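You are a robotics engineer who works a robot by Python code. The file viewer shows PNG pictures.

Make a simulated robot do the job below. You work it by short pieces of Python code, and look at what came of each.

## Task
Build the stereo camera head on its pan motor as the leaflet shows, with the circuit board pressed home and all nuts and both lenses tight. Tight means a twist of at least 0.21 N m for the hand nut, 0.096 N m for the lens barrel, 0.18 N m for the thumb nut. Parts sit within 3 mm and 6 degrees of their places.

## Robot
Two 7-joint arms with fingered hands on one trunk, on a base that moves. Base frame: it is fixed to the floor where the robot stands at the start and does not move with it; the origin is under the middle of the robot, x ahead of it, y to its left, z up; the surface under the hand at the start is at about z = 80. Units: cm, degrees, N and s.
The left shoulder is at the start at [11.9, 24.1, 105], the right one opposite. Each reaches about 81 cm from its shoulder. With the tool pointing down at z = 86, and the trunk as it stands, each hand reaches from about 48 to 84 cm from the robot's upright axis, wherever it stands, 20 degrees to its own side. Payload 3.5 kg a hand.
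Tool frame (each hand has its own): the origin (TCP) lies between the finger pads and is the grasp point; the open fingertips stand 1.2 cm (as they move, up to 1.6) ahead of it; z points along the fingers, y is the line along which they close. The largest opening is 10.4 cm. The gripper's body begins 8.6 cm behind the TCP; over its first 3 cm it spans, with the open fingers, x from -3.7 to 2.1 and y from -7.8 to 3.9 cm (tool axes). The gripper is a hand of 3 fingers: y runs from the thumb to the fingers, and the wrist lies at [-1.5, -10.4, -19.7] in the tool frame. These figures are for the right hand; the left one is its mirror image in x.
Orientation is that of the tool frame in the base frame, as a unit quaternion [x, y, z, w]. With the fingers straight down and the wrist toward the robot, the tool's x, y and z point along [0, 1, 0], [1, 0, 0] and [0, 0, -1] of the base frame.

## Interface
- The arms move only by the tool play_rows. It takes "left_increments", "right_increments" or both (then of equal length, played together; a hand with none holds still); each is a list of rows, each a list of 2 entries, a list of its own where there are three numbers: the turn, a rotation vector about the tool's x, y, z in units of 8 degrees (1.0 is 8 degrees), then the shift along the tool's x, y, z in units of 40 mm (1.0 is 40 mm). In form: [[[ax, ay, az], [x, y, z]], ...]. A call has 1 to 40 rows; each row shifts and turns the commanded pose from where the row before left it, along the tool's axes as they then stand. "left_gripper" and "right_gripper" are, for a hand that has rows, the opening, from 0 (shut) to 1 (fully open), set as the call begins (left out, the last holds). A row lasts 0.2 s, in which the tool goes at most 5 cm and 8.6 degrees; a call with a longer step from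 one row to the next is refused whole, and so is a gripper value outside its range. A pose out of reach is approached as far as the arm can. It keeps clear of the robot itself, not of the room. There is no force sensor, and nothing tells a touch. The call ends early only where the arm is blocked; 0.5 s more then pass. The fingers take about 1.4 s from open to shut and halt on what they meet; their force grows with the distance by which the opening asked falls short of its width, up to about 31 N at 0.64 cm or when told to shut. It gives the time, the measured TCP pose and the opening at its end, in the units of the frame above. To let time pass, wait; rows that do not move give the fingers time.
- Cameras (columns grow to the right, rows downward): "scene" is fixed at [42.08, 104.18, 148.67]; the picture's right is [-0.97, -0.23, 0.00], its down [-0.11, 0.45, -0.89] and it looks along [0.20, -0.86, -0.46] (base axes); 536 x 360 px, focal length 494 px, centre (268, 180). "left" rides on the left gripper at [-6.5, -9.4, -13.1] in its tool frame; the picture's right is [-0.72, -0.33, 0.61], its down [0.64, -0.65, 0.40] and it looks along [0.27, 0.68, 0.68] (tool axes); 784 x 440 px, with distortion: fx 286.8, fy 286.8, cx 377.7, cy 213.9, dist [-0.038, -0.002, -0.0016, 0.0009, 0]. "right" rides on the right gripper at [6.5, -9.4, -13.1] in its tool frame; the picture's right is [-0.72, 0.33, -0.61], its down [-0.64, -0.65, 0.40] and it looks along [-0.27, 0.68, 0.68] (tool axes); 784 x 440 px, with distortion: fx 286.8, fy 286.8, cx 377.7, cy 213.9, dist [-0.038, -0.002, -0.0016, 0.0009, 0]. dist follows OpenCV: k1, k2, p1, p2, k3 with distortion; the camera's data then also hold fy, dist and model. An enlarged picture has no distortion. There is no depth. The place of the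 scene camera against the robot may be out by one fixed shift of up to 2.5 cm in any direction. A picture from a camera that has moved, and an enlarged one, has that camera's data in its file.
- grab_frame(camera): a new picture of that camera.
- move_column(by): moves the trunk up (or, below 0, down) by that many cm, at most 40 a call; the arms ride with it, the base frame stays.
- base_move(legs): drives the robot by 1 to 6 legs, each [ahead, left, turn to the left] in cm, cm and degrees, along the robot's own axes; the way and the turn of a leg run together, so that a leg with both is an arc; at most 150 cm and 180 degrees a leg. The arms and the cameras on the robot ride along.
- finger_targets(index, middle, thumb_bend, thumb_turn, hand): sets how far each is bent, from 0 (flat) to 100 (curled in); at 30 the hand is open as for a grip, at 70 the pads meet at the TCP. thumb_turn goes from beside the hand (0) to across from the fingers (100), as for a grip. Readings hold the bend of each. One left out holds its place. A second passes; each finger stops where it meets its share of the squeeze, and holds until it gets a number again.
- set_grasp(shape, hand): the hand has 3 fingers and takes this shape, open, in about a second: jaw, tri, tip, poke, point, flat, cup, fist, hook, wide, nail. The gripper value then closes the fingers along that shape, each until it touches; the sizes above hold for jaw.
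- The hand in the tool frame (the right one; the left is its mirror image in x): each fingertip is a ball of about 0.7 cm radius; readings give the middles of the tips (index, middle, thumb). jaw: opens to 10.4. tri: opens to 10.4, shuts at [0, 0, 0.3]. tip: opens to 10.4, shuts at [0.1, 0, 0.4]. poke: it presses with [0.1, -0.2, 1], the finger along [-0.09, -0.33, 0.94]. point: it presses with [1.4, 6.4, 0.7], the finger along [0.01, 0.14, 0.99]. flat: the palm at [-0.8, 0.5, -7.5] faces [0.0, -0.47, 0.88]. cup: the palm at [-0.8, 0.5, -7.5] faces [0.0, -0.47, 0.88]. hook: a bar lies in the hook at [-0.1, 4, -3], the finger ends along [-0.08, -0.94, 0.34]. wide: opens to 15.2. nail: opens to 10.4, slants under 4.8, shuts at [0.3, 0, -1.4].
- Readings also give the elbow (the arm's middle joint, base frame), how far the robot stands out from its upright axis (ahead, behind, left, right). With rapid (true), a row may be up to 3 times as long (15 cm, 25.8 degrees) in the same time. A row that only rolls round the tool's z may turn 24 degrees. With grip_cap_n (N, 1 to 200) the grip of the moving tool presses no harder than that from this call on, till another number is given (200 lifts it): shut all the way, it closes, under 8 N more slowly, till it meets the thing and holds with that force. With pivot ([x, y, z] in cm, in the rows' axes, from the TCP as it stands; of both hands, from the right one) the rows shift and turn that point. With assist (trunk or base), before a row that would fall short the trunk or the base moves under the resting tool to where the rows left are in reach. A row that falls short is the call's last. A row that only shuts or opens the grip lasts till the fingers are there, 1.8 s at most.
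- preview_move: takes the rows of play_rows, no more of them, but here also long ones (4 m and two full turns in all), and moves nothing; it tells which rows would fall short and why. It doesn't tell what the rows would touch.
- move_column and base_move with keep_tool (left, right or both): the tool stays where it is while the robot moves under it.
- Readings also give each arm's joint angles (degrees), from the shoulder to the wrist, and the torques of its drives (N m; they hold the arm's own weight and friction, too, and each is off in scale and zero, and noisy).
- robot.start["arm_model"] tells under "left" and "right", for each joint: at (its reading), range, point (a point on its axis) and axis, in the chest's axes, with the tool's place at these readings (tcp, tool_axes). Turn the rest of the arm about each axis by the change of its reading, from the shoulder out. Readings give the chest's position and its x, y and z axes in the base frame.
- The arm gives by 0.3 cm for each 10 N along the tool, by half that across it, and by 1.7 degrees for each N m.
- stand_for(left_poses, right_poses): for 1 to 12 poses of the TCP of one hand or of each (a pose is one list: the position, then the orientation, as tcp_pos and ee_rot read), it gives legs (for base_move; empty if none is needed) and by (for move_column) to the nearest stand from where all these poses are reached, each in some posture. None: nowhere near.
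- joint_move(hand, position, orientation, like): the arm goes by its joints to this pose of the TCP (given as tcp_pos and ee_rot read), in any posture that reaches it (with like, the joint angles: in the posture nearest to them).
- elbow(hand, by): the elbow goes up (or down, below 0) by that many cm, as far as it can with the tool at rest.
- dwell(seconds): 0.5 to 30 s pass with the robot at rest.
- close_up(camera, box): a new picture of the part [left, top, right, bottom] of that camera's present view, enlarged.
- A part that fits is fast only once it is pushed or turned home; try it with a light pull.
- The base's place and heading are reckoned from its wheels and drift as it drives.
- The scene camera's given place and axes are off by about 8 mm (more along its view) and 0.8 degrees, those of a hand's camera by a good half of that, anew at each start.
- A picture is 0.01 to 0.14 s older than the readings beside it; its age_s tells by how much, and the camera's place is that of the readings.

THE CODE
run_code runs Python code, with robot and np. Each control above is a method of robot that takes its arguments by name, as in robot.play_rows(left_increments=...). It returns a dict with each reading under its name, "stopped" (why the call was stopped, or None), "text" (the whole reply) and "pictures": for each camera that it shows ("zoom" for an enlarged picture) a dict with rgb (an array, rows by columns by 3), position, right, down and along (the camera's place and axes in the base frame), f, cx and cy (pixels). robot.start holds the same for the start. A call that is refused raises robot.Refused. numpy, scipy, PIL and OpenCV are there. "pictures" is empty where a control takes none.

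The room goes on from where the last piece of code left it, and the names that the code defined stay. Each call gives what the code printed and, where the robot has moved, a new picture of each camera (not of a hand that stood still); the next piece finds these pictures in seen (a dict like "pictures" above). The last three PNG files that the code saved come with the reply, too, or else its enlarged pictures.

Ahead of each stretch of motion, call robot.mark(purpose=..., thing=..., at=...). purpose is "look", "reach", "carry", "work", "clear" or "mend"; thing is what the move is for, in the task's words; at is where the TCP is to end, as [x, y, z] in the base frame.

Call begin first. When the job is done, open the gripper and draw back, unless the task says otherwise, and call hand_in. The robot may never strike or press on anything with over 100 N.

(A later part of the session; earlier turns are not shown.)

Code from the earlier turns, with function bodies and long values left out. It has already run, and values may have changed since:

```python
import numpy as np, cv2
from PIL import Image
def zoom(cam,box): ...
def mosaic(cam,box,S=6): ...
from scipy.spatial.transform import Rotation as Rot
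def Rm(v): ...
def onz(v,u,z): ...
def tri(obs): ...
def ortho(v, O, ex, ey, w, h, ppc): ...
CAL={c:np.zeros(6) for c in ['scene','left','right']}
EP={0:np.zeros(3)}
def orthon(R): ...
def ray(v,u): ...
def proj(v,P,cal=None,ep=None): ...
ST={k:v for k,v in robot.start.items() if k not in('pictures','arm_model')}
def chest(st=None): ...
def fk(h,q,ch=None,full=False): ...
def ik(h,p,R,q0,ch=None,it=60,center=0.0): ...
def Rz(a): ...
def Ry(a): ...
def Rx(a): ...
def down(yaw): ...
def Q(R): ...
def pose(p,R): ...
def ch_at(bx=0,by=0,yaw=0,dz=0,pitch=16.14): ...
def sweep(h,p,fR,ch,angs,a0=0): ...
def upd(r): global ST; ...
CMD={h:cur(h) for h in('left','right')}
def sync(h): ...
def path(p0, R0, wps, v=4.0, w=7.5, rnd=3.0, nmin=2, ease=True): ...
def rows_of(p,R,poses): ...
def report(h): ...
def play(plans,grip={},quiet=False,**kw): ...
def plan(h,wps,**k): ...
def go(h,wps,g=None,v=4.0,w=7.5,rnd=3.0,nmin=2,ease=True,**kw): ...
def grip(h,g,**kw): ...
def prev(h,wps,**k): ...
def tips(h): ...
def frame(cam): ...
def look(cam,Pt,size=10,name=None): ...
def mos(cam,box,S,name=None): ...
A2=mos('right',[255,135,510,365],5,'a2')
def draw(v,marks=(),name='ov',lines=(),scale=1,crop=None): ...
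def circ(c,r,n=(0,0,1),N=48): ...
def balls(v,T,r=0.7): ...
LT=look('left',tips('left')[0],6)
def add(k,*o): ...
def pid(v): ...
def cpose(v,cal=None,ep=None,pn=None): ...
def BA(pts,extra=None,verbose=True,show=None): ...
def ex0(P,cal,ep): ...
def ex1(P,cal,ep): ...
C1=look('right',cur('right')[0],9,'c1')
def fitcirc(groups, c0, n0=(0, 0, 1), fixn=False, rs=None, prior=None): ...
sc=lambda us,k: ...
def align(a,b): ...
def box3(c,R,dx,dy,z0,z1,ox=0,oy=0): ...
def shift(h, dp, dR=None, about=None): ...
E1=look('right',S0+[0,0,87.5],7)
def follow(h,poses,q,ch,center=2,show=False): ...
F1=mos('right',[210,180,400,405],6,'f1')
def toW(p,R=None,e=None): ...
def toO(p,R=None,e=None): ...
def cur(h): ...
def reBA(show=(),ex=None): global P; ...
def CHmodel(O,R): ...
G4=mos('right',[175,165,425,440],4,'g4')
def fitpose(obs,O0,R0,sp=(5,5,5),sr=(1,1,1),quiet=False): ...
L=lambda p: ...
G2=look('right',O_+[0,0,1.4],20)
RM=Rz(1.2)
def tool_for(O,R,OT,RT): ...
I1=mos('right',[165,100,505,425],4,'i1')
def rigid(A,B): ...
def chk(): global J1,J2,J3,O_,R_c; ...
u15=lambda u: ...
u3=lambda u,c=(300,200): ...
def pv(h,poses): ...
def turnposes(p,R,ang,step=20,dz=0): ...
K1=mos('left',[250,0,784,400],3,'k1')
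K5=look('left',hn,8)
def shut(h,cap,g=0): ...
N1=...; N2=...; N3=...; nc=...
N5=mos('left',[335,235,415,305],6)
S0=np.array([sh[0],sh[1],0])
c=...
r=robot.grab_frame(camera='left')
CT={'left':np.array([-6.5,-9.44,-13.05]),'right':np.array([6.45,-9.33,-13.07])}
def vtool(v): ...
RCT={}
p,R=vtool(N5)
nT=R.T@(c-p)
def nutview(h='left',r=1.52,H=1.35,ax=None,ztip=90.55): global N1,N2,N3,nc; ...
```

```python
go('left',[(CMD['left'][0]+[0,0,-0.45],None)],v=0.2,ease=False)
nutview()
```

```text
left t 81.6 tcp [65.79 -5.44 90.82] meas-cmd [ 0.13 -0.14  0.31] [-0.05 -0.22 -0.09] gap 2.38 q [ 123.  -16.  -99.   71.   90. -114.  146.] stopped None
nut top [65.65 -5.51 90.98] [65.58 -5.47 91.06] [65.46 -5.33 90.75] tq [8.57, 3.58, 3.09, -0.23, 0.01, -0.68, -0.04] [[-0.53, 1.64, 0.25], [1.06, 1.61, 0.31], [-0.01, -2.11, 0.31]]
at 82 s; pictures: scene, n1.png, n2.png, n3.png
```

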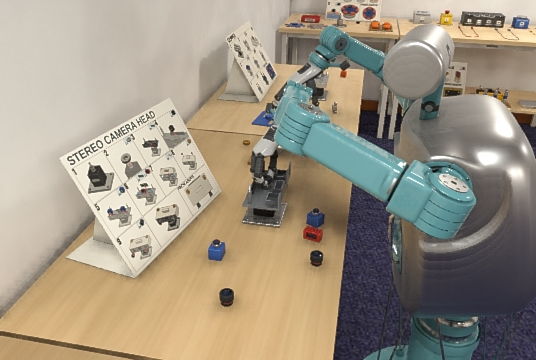

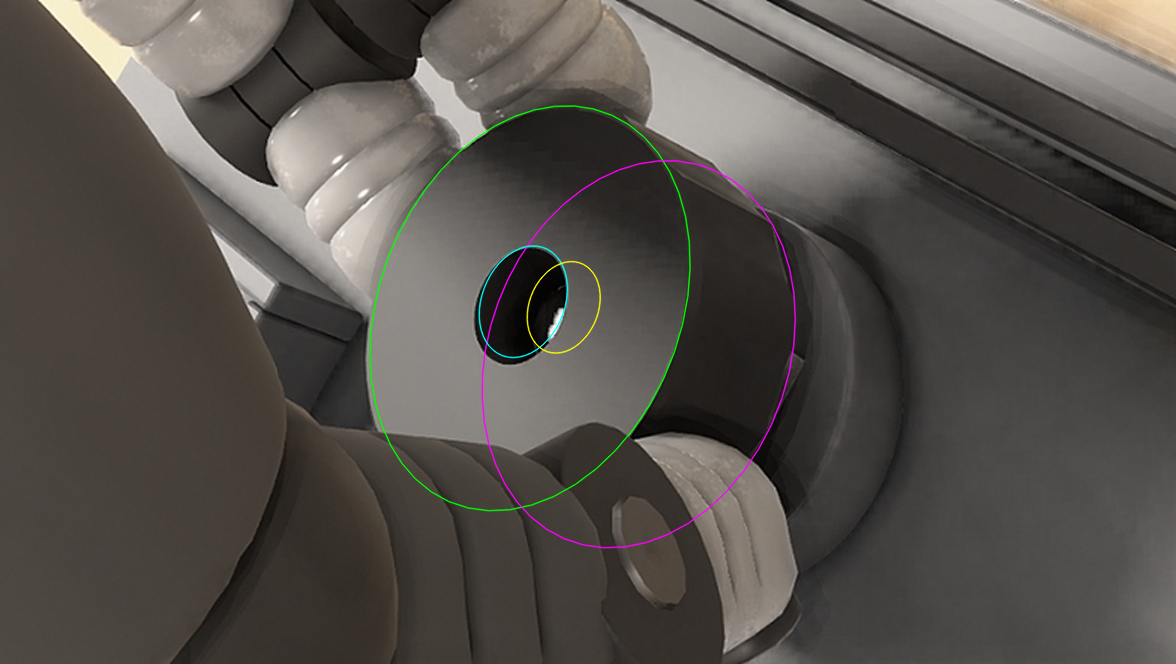

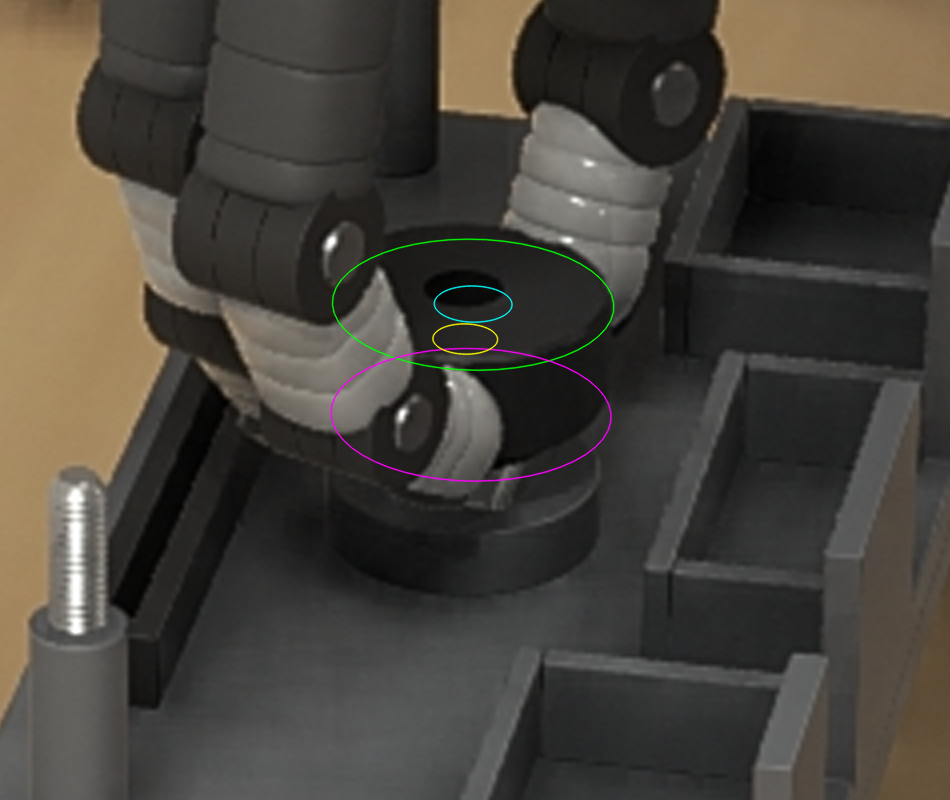

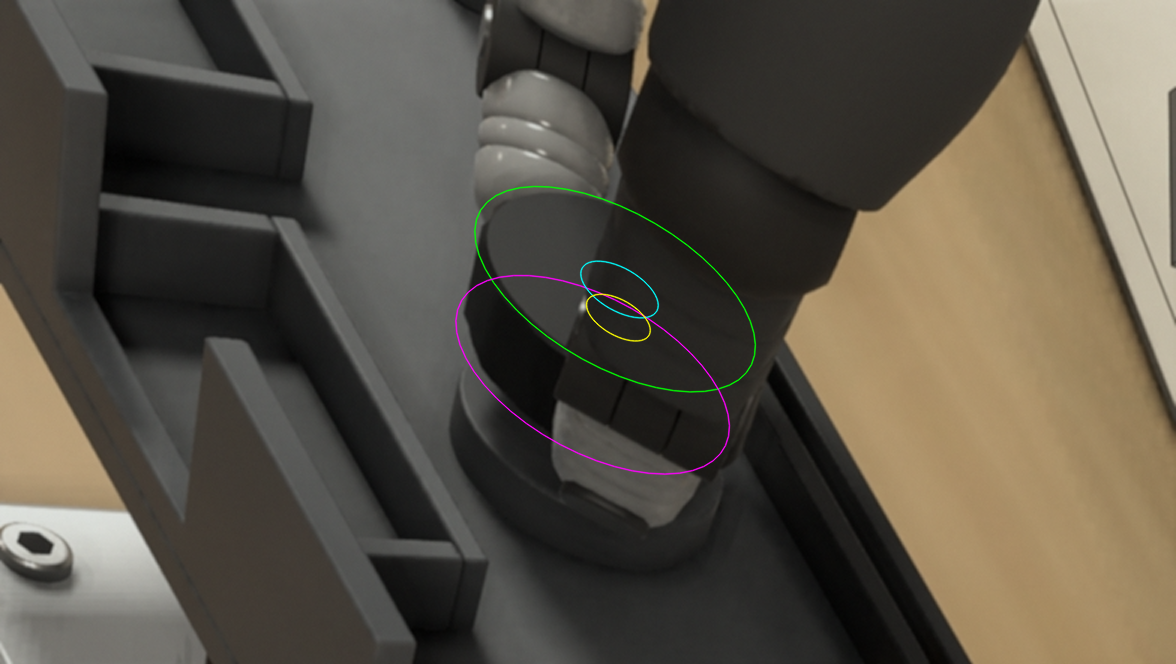

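```python
def roll(h,ang,piv=(0,0,0),step=20,g=None,quiet=False,**kw):
    # pure roll about the tool's z through piv (tool frame); positive = clockwise seen along the tool
    for n in range(1,60):
        k=np.arange(n)+1.0;wt=np.minimum(1,np.minimum(k,n+1-k)/2.0)
        if abs(ang)*wt.max()/wt.sum()<=step: break
    rows=[[[0,0,float(ang*x/wt.sum()/8)],[0,0,0]] for x in wt]
    a={h+'_increments':rows}
    if g is not None: a[h+'_gripper']=float(g/10.4)
    piv=np.array([piv[0],piv[1],0.])
    if np.abs(piv).max()>0: a['pivot']=piv.tolist()
    r=upd(robot.play_rows(**a,**kw))
    p,R=CMD[h];R2_=R@Rz(ang);CMD[h]=(p+R@piv-R2_@piv,R2_)
    if r['stopped'] or 'short' in r['text']: print('!!',r['text'][:500])
    if not quiet: report(h)
    return r
def ztop(v,u,ax):
    o,d=ray(v,u);t=((np.array(ax)[:2]-o[:2])@d[:2])/(d[:2]@d[:2]);return o+t*d
print(ztop(N2,((464+600.5)/4-.5,(288+350.5)/4-.5),S0))
robot.mark(purpose='work',thing='hand nut',at=[65.8,-5.5,90.6])
roll('left',100,nT,step=14)
nutview()
```

```text
[65.75 -5.49 91.17]
left t 83.8 tcp [65.71 -5.63 90.86] meas-cmd [ 0.25 -0.09  0.35] [-0.09 -0.57  0.16] gap 2.5 q [120.  16. -94. 110.  69. -67.  66.] stopped None
nut top [65.8  -5.55 91.15] [65.7  -5.42 91.1 ] [65.46 -5.33 90.75] tq [9.27, 1.24, 4.54, -0.18, -0.3, 0.15, -0.14] [[-0.61, 1.8, 0.39], [1.12, 1.63, 0.41], [-0.07, -2.07, 0.4]]
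at 84 s; pictures: scene, left, n1.png, n2.png, n3.png
```

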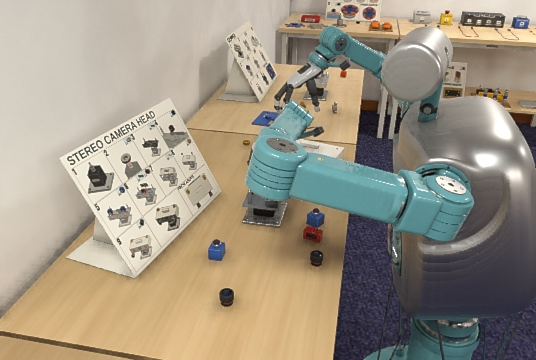

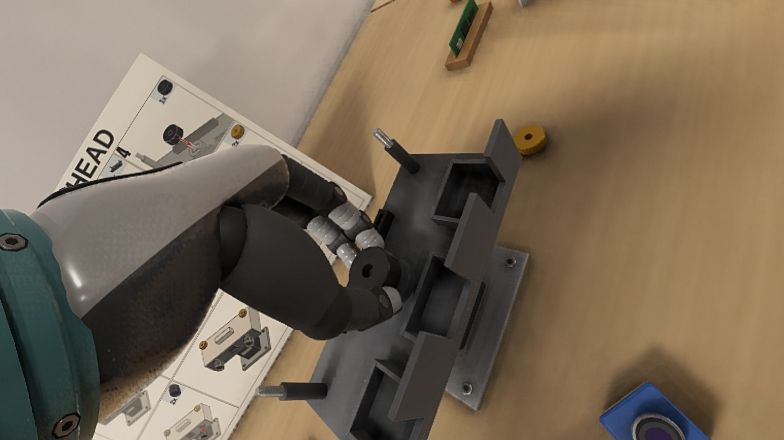

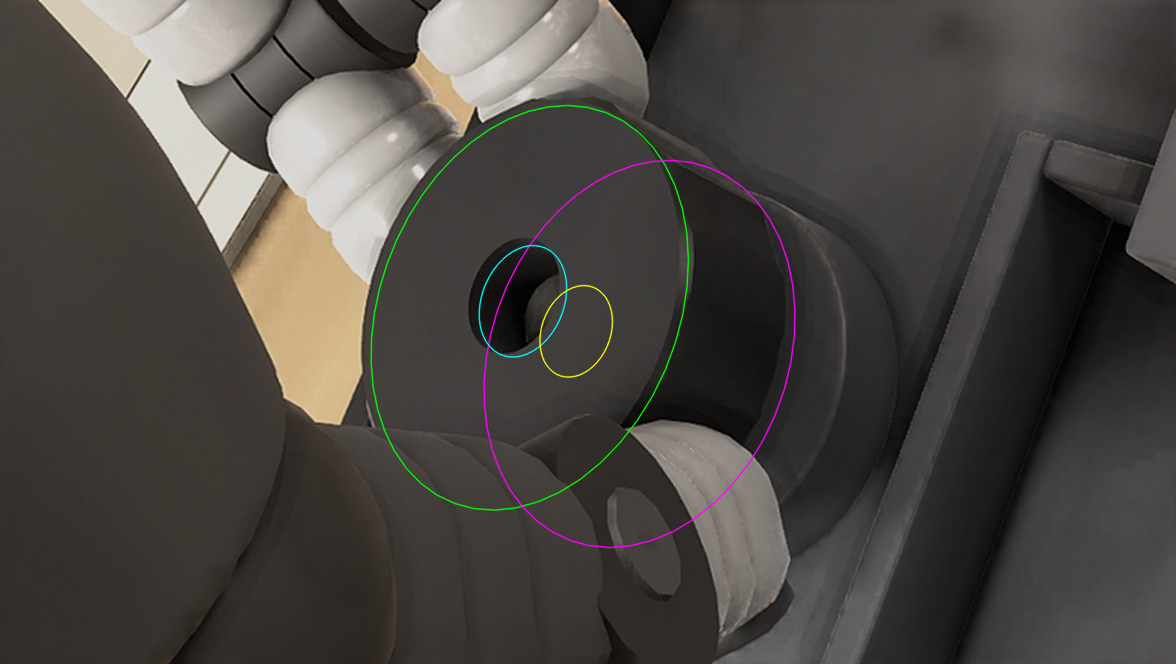

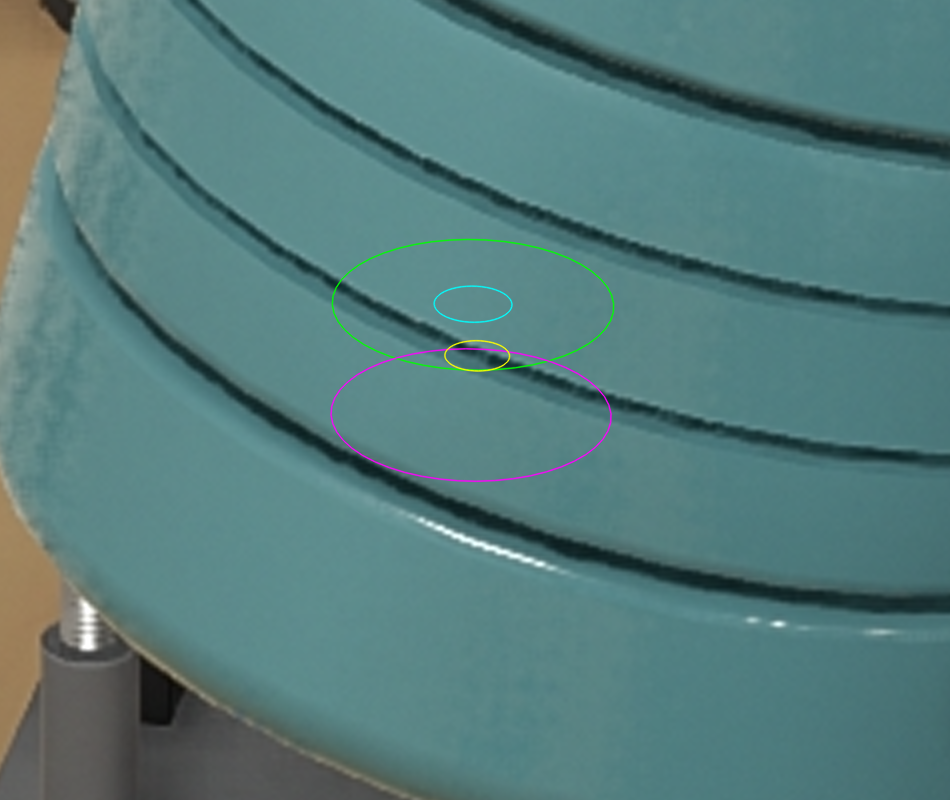

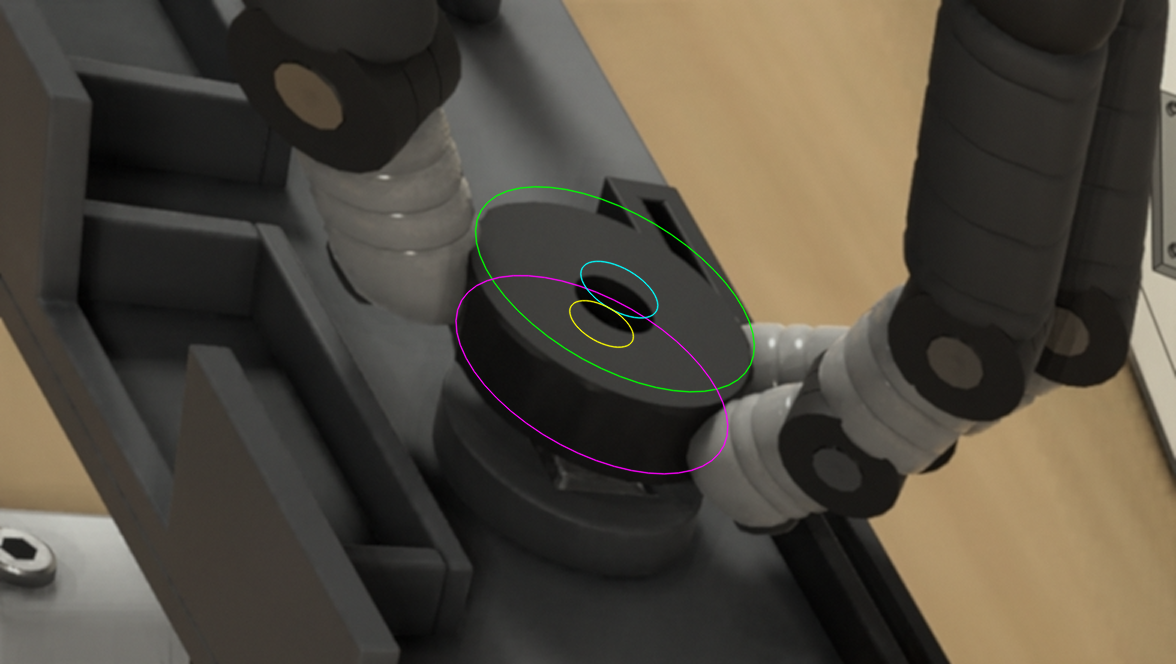

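```python
def gauge(name='n3',cam='right',c=None,size=6,scale=1.5):
    c=S0+[0,0,90] if c is None else c
    v=look(cam,c,size);draw(v,[],name,scale=scale);return v
V0=gauge('v0')
pv('left',turnposes(CMD['left'][0],CMD['left'][1],-150,step=10))
roll('left',125,nT,step=16)
print(ST['left_joint torques'],ST['left_fingertips'])
V1=gauge('v1');V2=look('left',S0+[0,0,90.3],5);draw(V2,[],'v2',scale=1.5);
```

```text
every row is in reach
left t 86.0 tcp [65.56 -5.36 90.74] meas-cmd [ 0.26 -0.14  0.23] [0.04 0.25 0.18] gap 2.53 q [ 110.   -8.  -85.   45.  126. -105. -100.] stopped None
[11.81, -0.04, 2.99, 1.46, 0.56, -0.81, 0.02] [[-0.58, 1.69, 0.33], [1.14, 1.77, 0.43], [0.01, -2.08, 0.25]]
at 86 s; pictures: scene, left, v0.png, v1.png, v2.png
```

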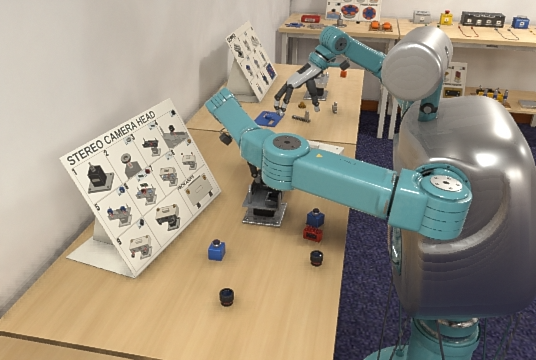

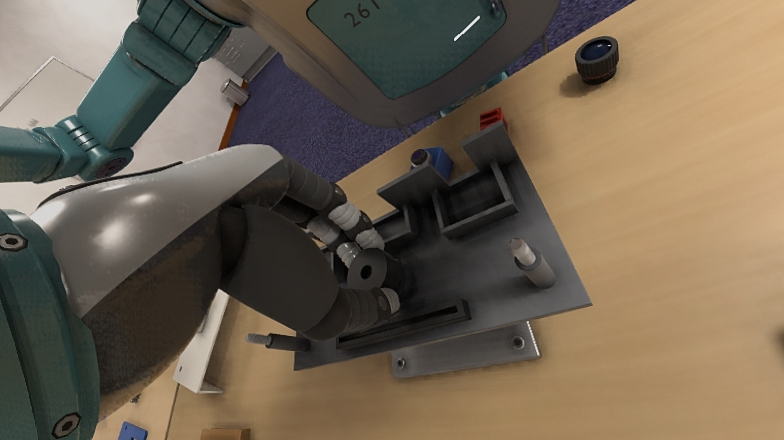

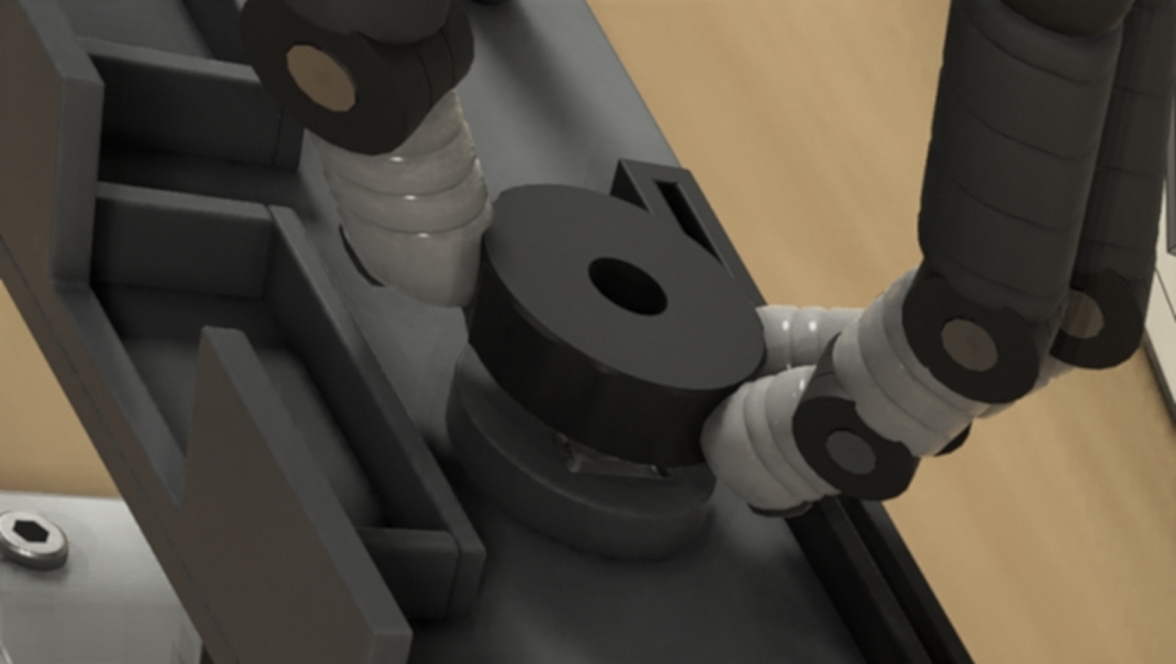

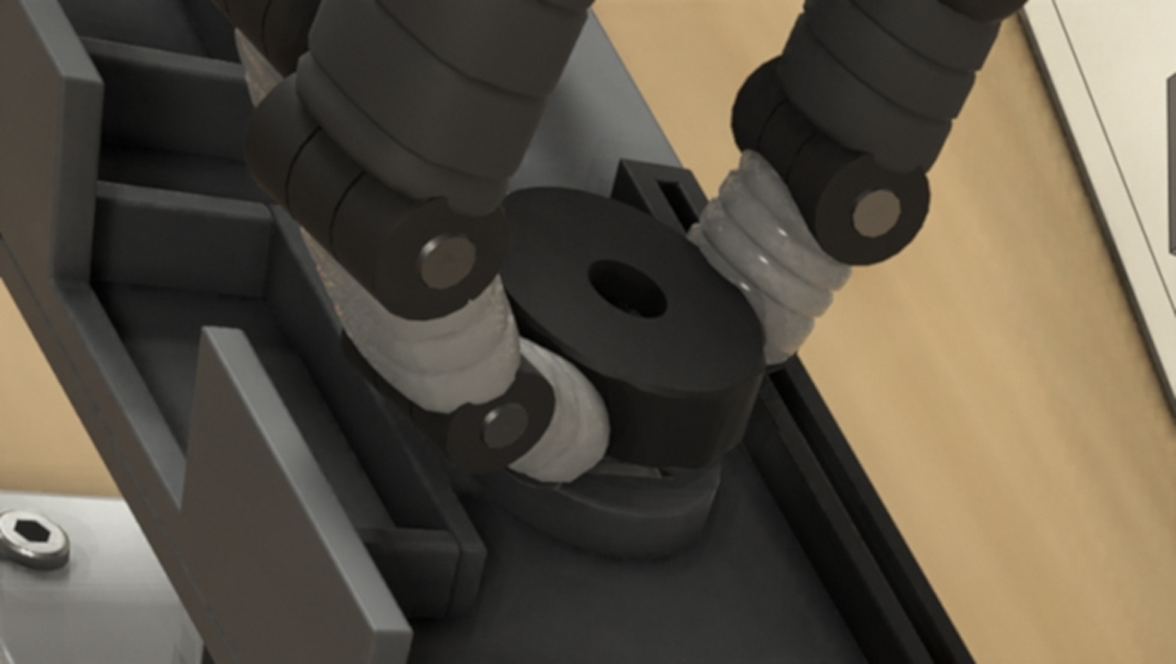

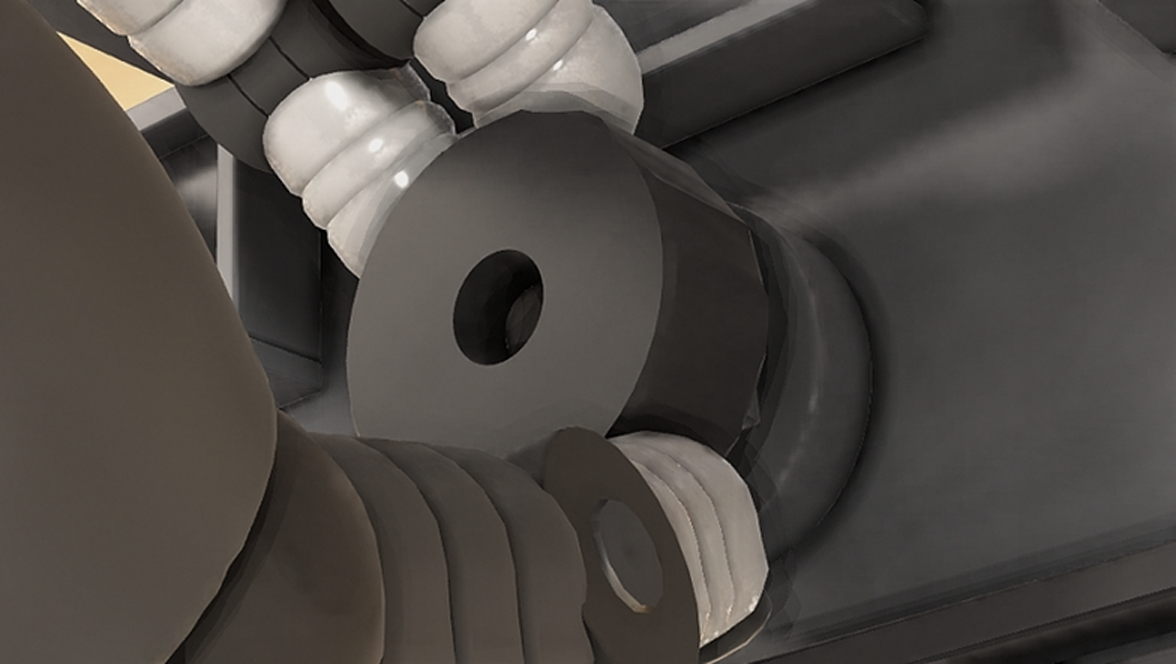

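```python
def yaw_of(R): return np.degrees(np.arctan2(R[1,1],R[0,1]))
def stroke(h,back,fwd,piv,op,cap,dz=0,step=22):
    c=CMD[h]
    if dz: play({h:[(c[0]+[0,0,dz],c[1])]*2},{h:op},quiet=True)
    else: grip(h,op,quiet=True)
    g1=ST[h+'_finger_gap']
    r=roll(h,-back,piv,step=step,quiet=True)
    if r['stopped'] or 'short' in r['text']: return False
    e0=cur(h)[0]-CMD[h][0]
    grip(h,0,grip_cap_n=cap,quiet=True);g2=ST[h+'_finger_gap'];t0=np.array(ST[h+'_joint torques'])
    r=roll(h,fwd,piv,step=step,quiet=True)
    p,R=cur(h)
    print('t',ST['time'],'gaps',g1,g2,ST[h+'_finger_gap'],'free err',e0,'end err',p-CMD[h][0],np.degrees(Rot.from_matrix(R@CMD[h][1].T).as_rotvec()),'tcp',p,'q',np.round(ST[h+'_joint angles']),'tq',ST[h+'_joint torques'],ST[h+'_fingertips'])
    return not(r['stopped'] or 'short' in r['text'])
ok=stroke('left',215,230,nT,3.9,12,dz=0.2)
V3=gauge('v3');V2=look('left',S0+[0,0,90.3],5);draw(V2,[],'v2',scale=1.5);
```

```text
t 94.0 gaps 3.24 2.34 2.11 free err [ 0.1  -0.01  0.02] end err [ 0.27 -0.11  0.2 ] [-0.25  0.23 -0.24] tcp [65.6  -5.29 90.91] q [ 112.  -16.  -89.   31.  125. -115. -119.] tq [14.11, 2.32, 2.76, -0.33, -0.21, -1.23, 0.06] [[-0.68, 1.65, 0.4], [1.07, 1.61, 0.42], [0.06, -2.19, 0.32]]
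at 94 s; pictures: scene, left, v3.png, v2.png
```

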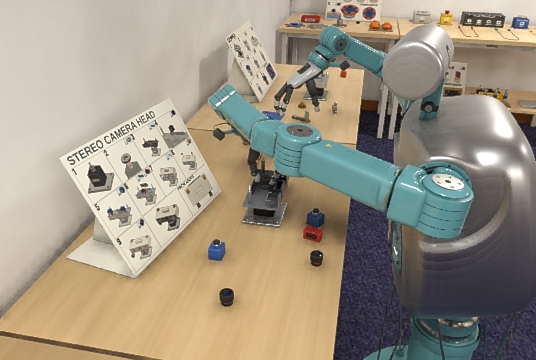

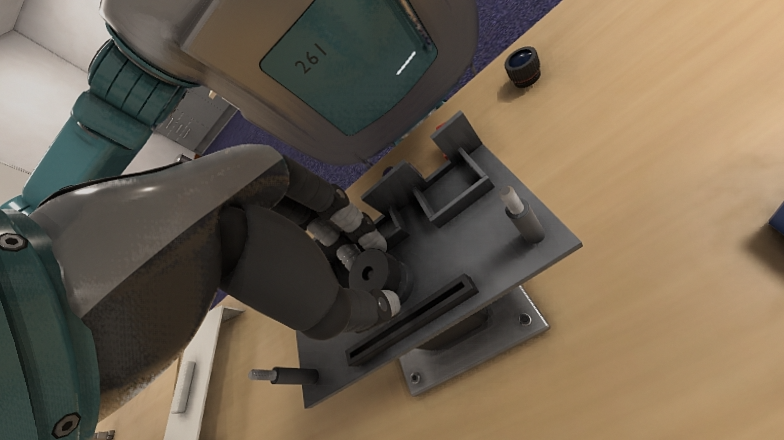

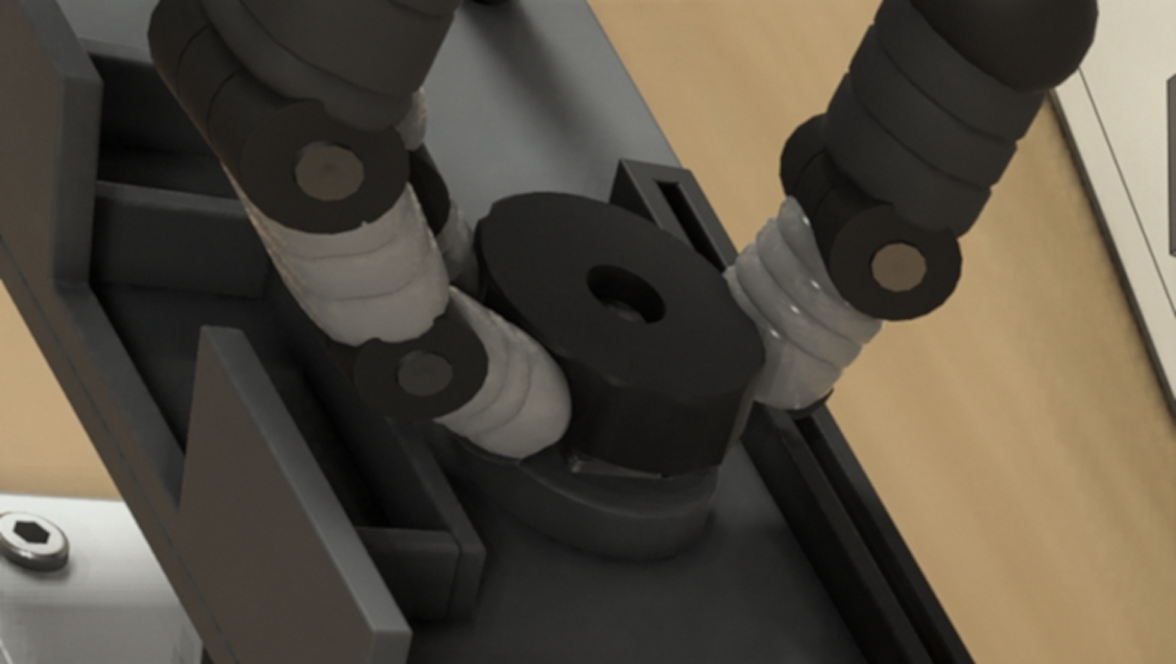

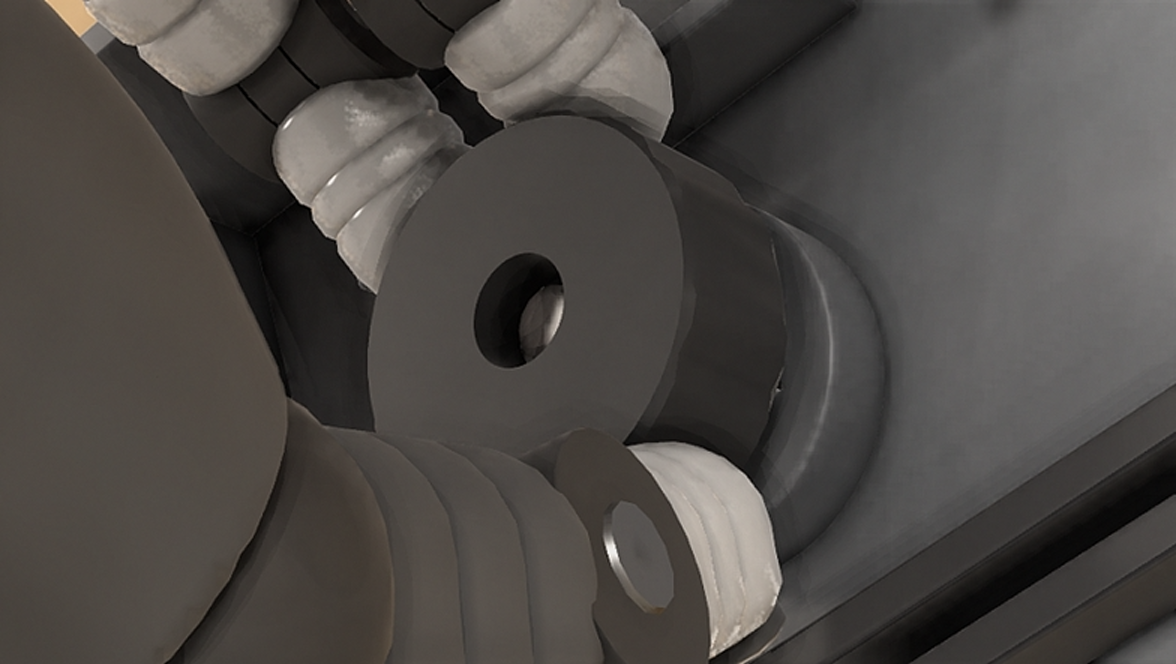

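```python
def holepos(v,guess,rad=38):
    g=cv2.GaussianBlur(cv2.cvtColor(v['rgb'],cv2.COLOR_RGB2GRAY).astype(np.float32),(0,0),0.8)
    x,y=int(guess[0]),int(guess[1]);w=g[y-rad:y+rad,x-rad:x+rad];return w
def track(v,ref,box):
    x0,y0,x1,y1=box;a=cv2.cvtColor(ref['rgb'],cv2.COLOR_RGB2GRAY).astype(np.float32);b=cv2.cvtColor(v['rgb'],cv2.COLOR_RGB2GRAY).astype(np.float32)
    m=30;res=cv2.matchTemplate(b[y0-m:y1+m,x0-m:x1+m],a[y0:y1,x0:x1],cv2.TM_CCOEFF_NORMED);j,i=np.unravel_index(res.argmax(),res.shape)
    sub=lambda l,c,r:0.5*(l-r)/(l-2*c+r) if l-2*c+r<0 else 0
    j=np.clip(j,1,res.shape[0]-2);i=np.clip(i,1,res.shape[1]-2)
    return np.array([i-m+sub(res[j,i-1],res[j,i],res[j,i+1]),j-m+sub(res[j-1,i],res[j,i],res[j+1,i])]),res.max()
def adv(v):
    a,qa=track(v,V0,(383,163,455,220));b,qb=track(v,V0,(100,200,200,300));return (a-b),round(float(qa),2),round(float(qb),2)
print(adv(V1),adv(V3))
for i in range(3):
    ok=stroke('left',230,230,nT,4.0,12,dz=-0.06)
    V3=gauge('v3');print(adv(V3))
    if not ok: break
V2=look('left',S0+[0,0,90.3],5);draw(V2,[],'v2',scale=1.5);
```

```text
(array([0.46, 1.82]), 0.95, 0.85) (array([0.64, 5.05]), 0.89, 0.77)
t 102.9 gaps 4.05 2.62 2.29 free err [0.29 0.07 0.07] end err [ 0.15 -0.18  0.02] [-0.49 -0.02 -0.4 ] tcp [65.48 -5.36 90.67] q [ 112.  -16.  -90.   32.  127. -115. -119.] tq [14.58, 2.43, 2.91, -0.92, -0.41, -1.03, 0.14] [[-0.64, 1.69, 0.45], [1.15, 1.62, 0.44], [0.11, -2.37, 0.3]]
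(array([-3.51, -6.15]), 0.49, 0.74)
t 111.8 gaps 4.09 2.51 2.42 free err [0.18 0.05 0.15] end err [ 0.2  -0.19  0.01] [-0.08  0.08 -0.08] tcp [65.53 -5.37 90.6 ] q [ 112.  -16.  -85.   32.  122. -116. -117.] tq [14.18, 2.35, 3.25, -0.32, -0.33, -0.68, 0.01] [[-0.59, 1.72, 0.34], [1.09, 1.77, 0.43], [0.04, -2.3, 0.26]]
(array([11.36, -0.52]), 0.35, 0.71)
t 120.8 gaps 4.04 2.61 2.2 free err [ 0.12 -0.23  0.13] end err [0.26 0.03 0.06] [-0.33  0.15 -0.24] tcp [65.59 -5.15 90.59] q [ 112.  -15.  -87.   34.  125. -115. -117.] tq [13.59, 1.16, 2.91, 0.11, 0.32, -1.37, 0.17] [[-0.72, 1.55, 0.41], [1.09, 1.7, 0.41], [0.06, -2.27, 0.34]]
(array([11.05, -1.91]), 0.33, 0.71)
at 121 s; pictures: scene, v3.png, v2.png
```

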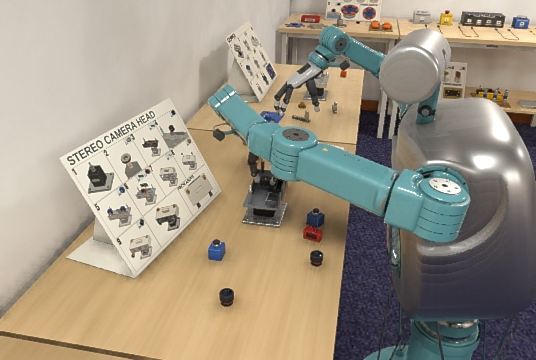

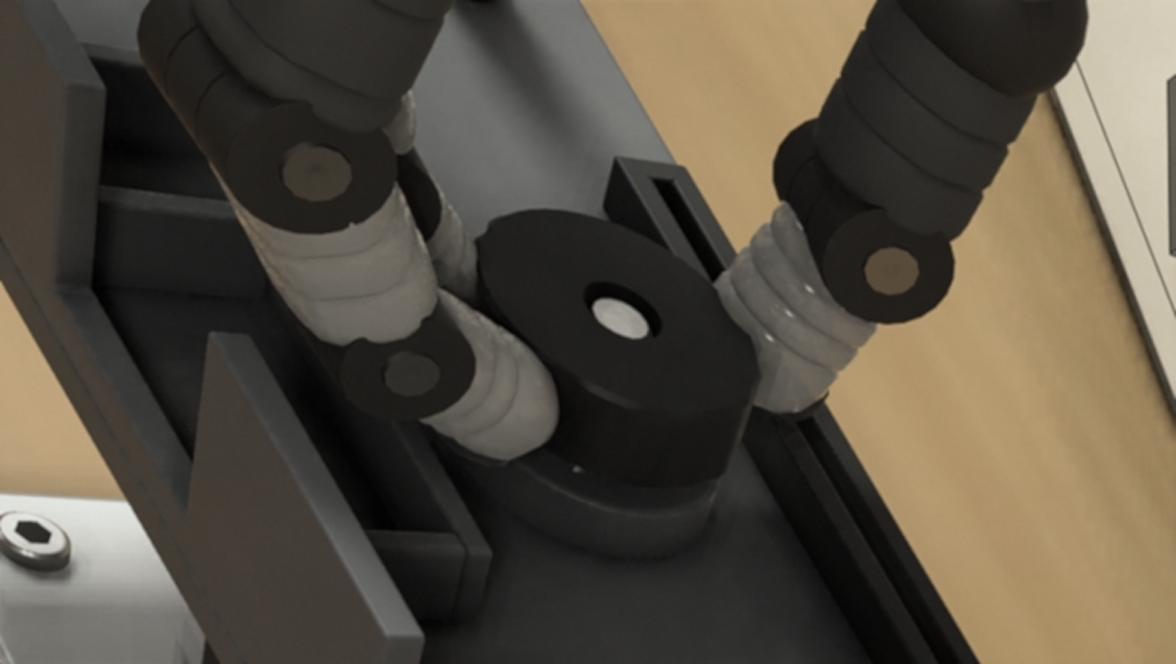

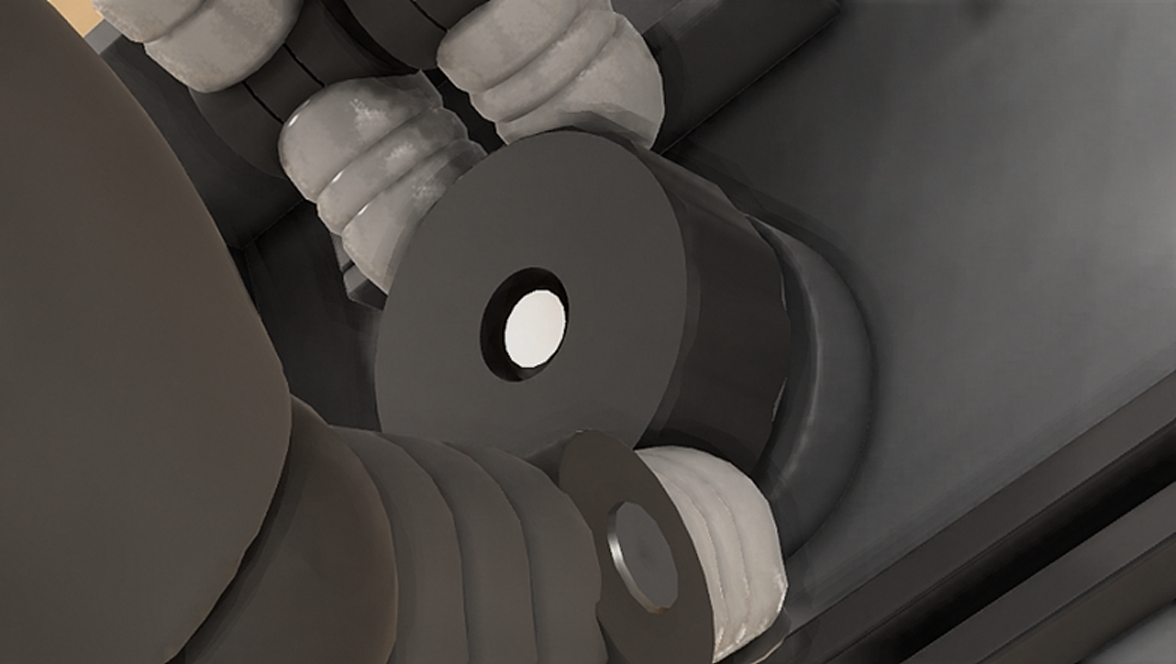

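```python
W1=mos('right',[110,0,300,170],6);W2=mos('left',[240,130,600,420],3)
Oh=S0+[0,0,87.55]
draw(W1,[],'w1',CHmodel(Oh,RM)[2:]);draw(W2,[],'w2',CHmodel(Oh,RM)[2:]);
```

```text
at 121 s; pictures: w1.png, w2.png
```

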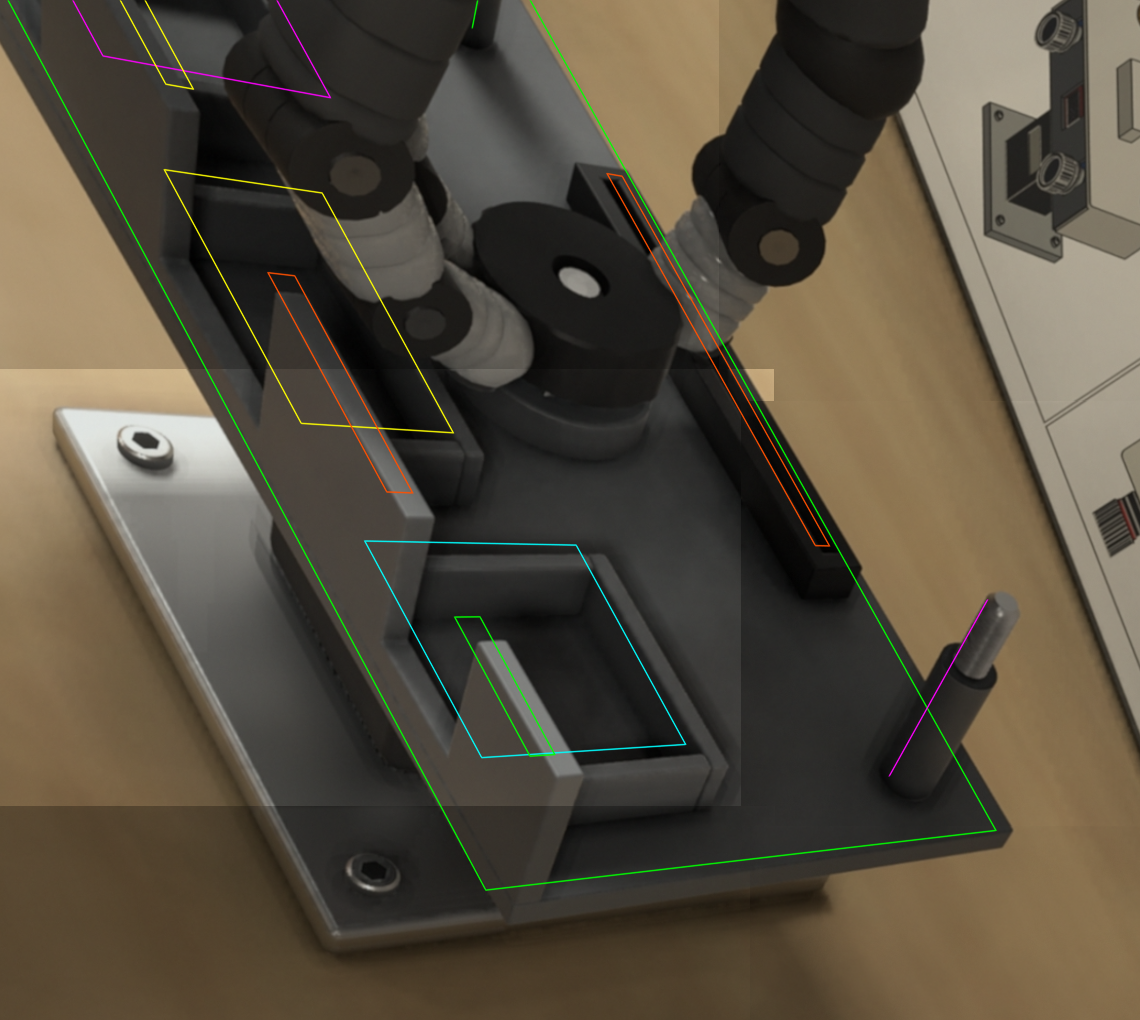

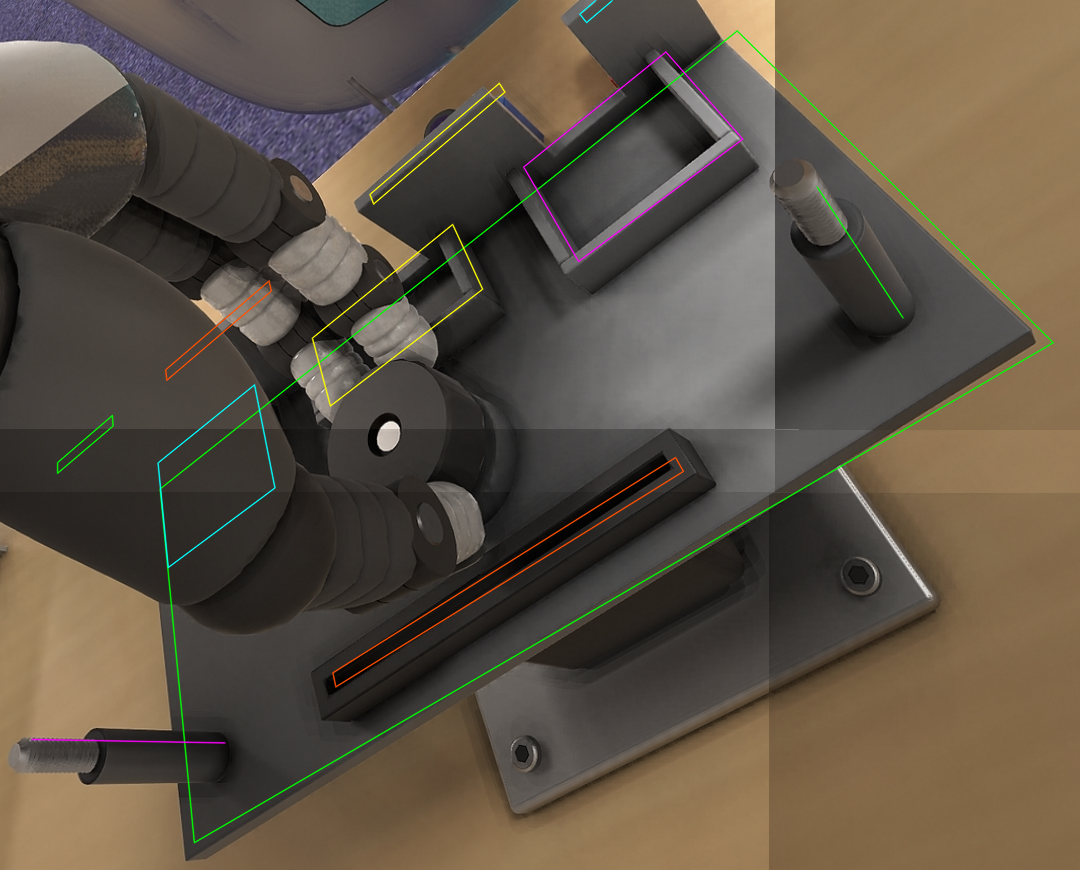

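```python
def facets(h,box=(335,235,415,305)):
    v=mos(h,list(box),6);g=v['rgb'].astype(np.float32);g=255*(np.clip(g/ max(60,np.percentile(g,85)),0,1))**0.8
    return cv2.resize(g.astype(np.uint8),None,fx=1.5,fy=1.5,interpolation=cv2.INTER_CUBIC)
grip('left',4.0,quiet=True);roll('left',-230,nT,step=22,quiet=True)
shut('left',15);f0=facets('left');print(ST['left_joint torques'])
roll('left',115,nT,step=18);f1=facets('left');print(ST['left_joint torques'],ST['left_fingertips']);V3=gauge('v3')
Image.fromarray(np.hstack([f0,f1])).save('f.png')
```

```text
left t 126.5 tcp [65.98 -5.24 90.54] meas-cmd [0.32 0.1  0.01] [ 0.03  0.11 -0.04] gap 2.26 q [ 126.  -13.  -99.   78.   89. -110.  140.] stopped None
[[-0.56, 1.77, 0.3], [1.17, 1.62, 0.47], [-0.06, -2.53, 0.29]]
[11.01, 2.22, 5.81, -1.17, -0.27, -0.09, -0.06]
left t 128.6 tcp [65.69 -5.62 90.54] meas-cmd [ 0.32 -0.1   0.01] [-0.35 -0.45 -0.47] gap 2.13 q [116.  20. -91. 105.  82. -57.  30.] stopped None
[11.56, 1.17, 7.12, 0.37, 0.55, 0.09, -0.03] [[-0.6, 1.73, 0.53], [1.23, 1.59, 0.47], [-0.01, -2.21, 0.31]]
at 129 s; pictures: scene, left, v3.png, f.png
```

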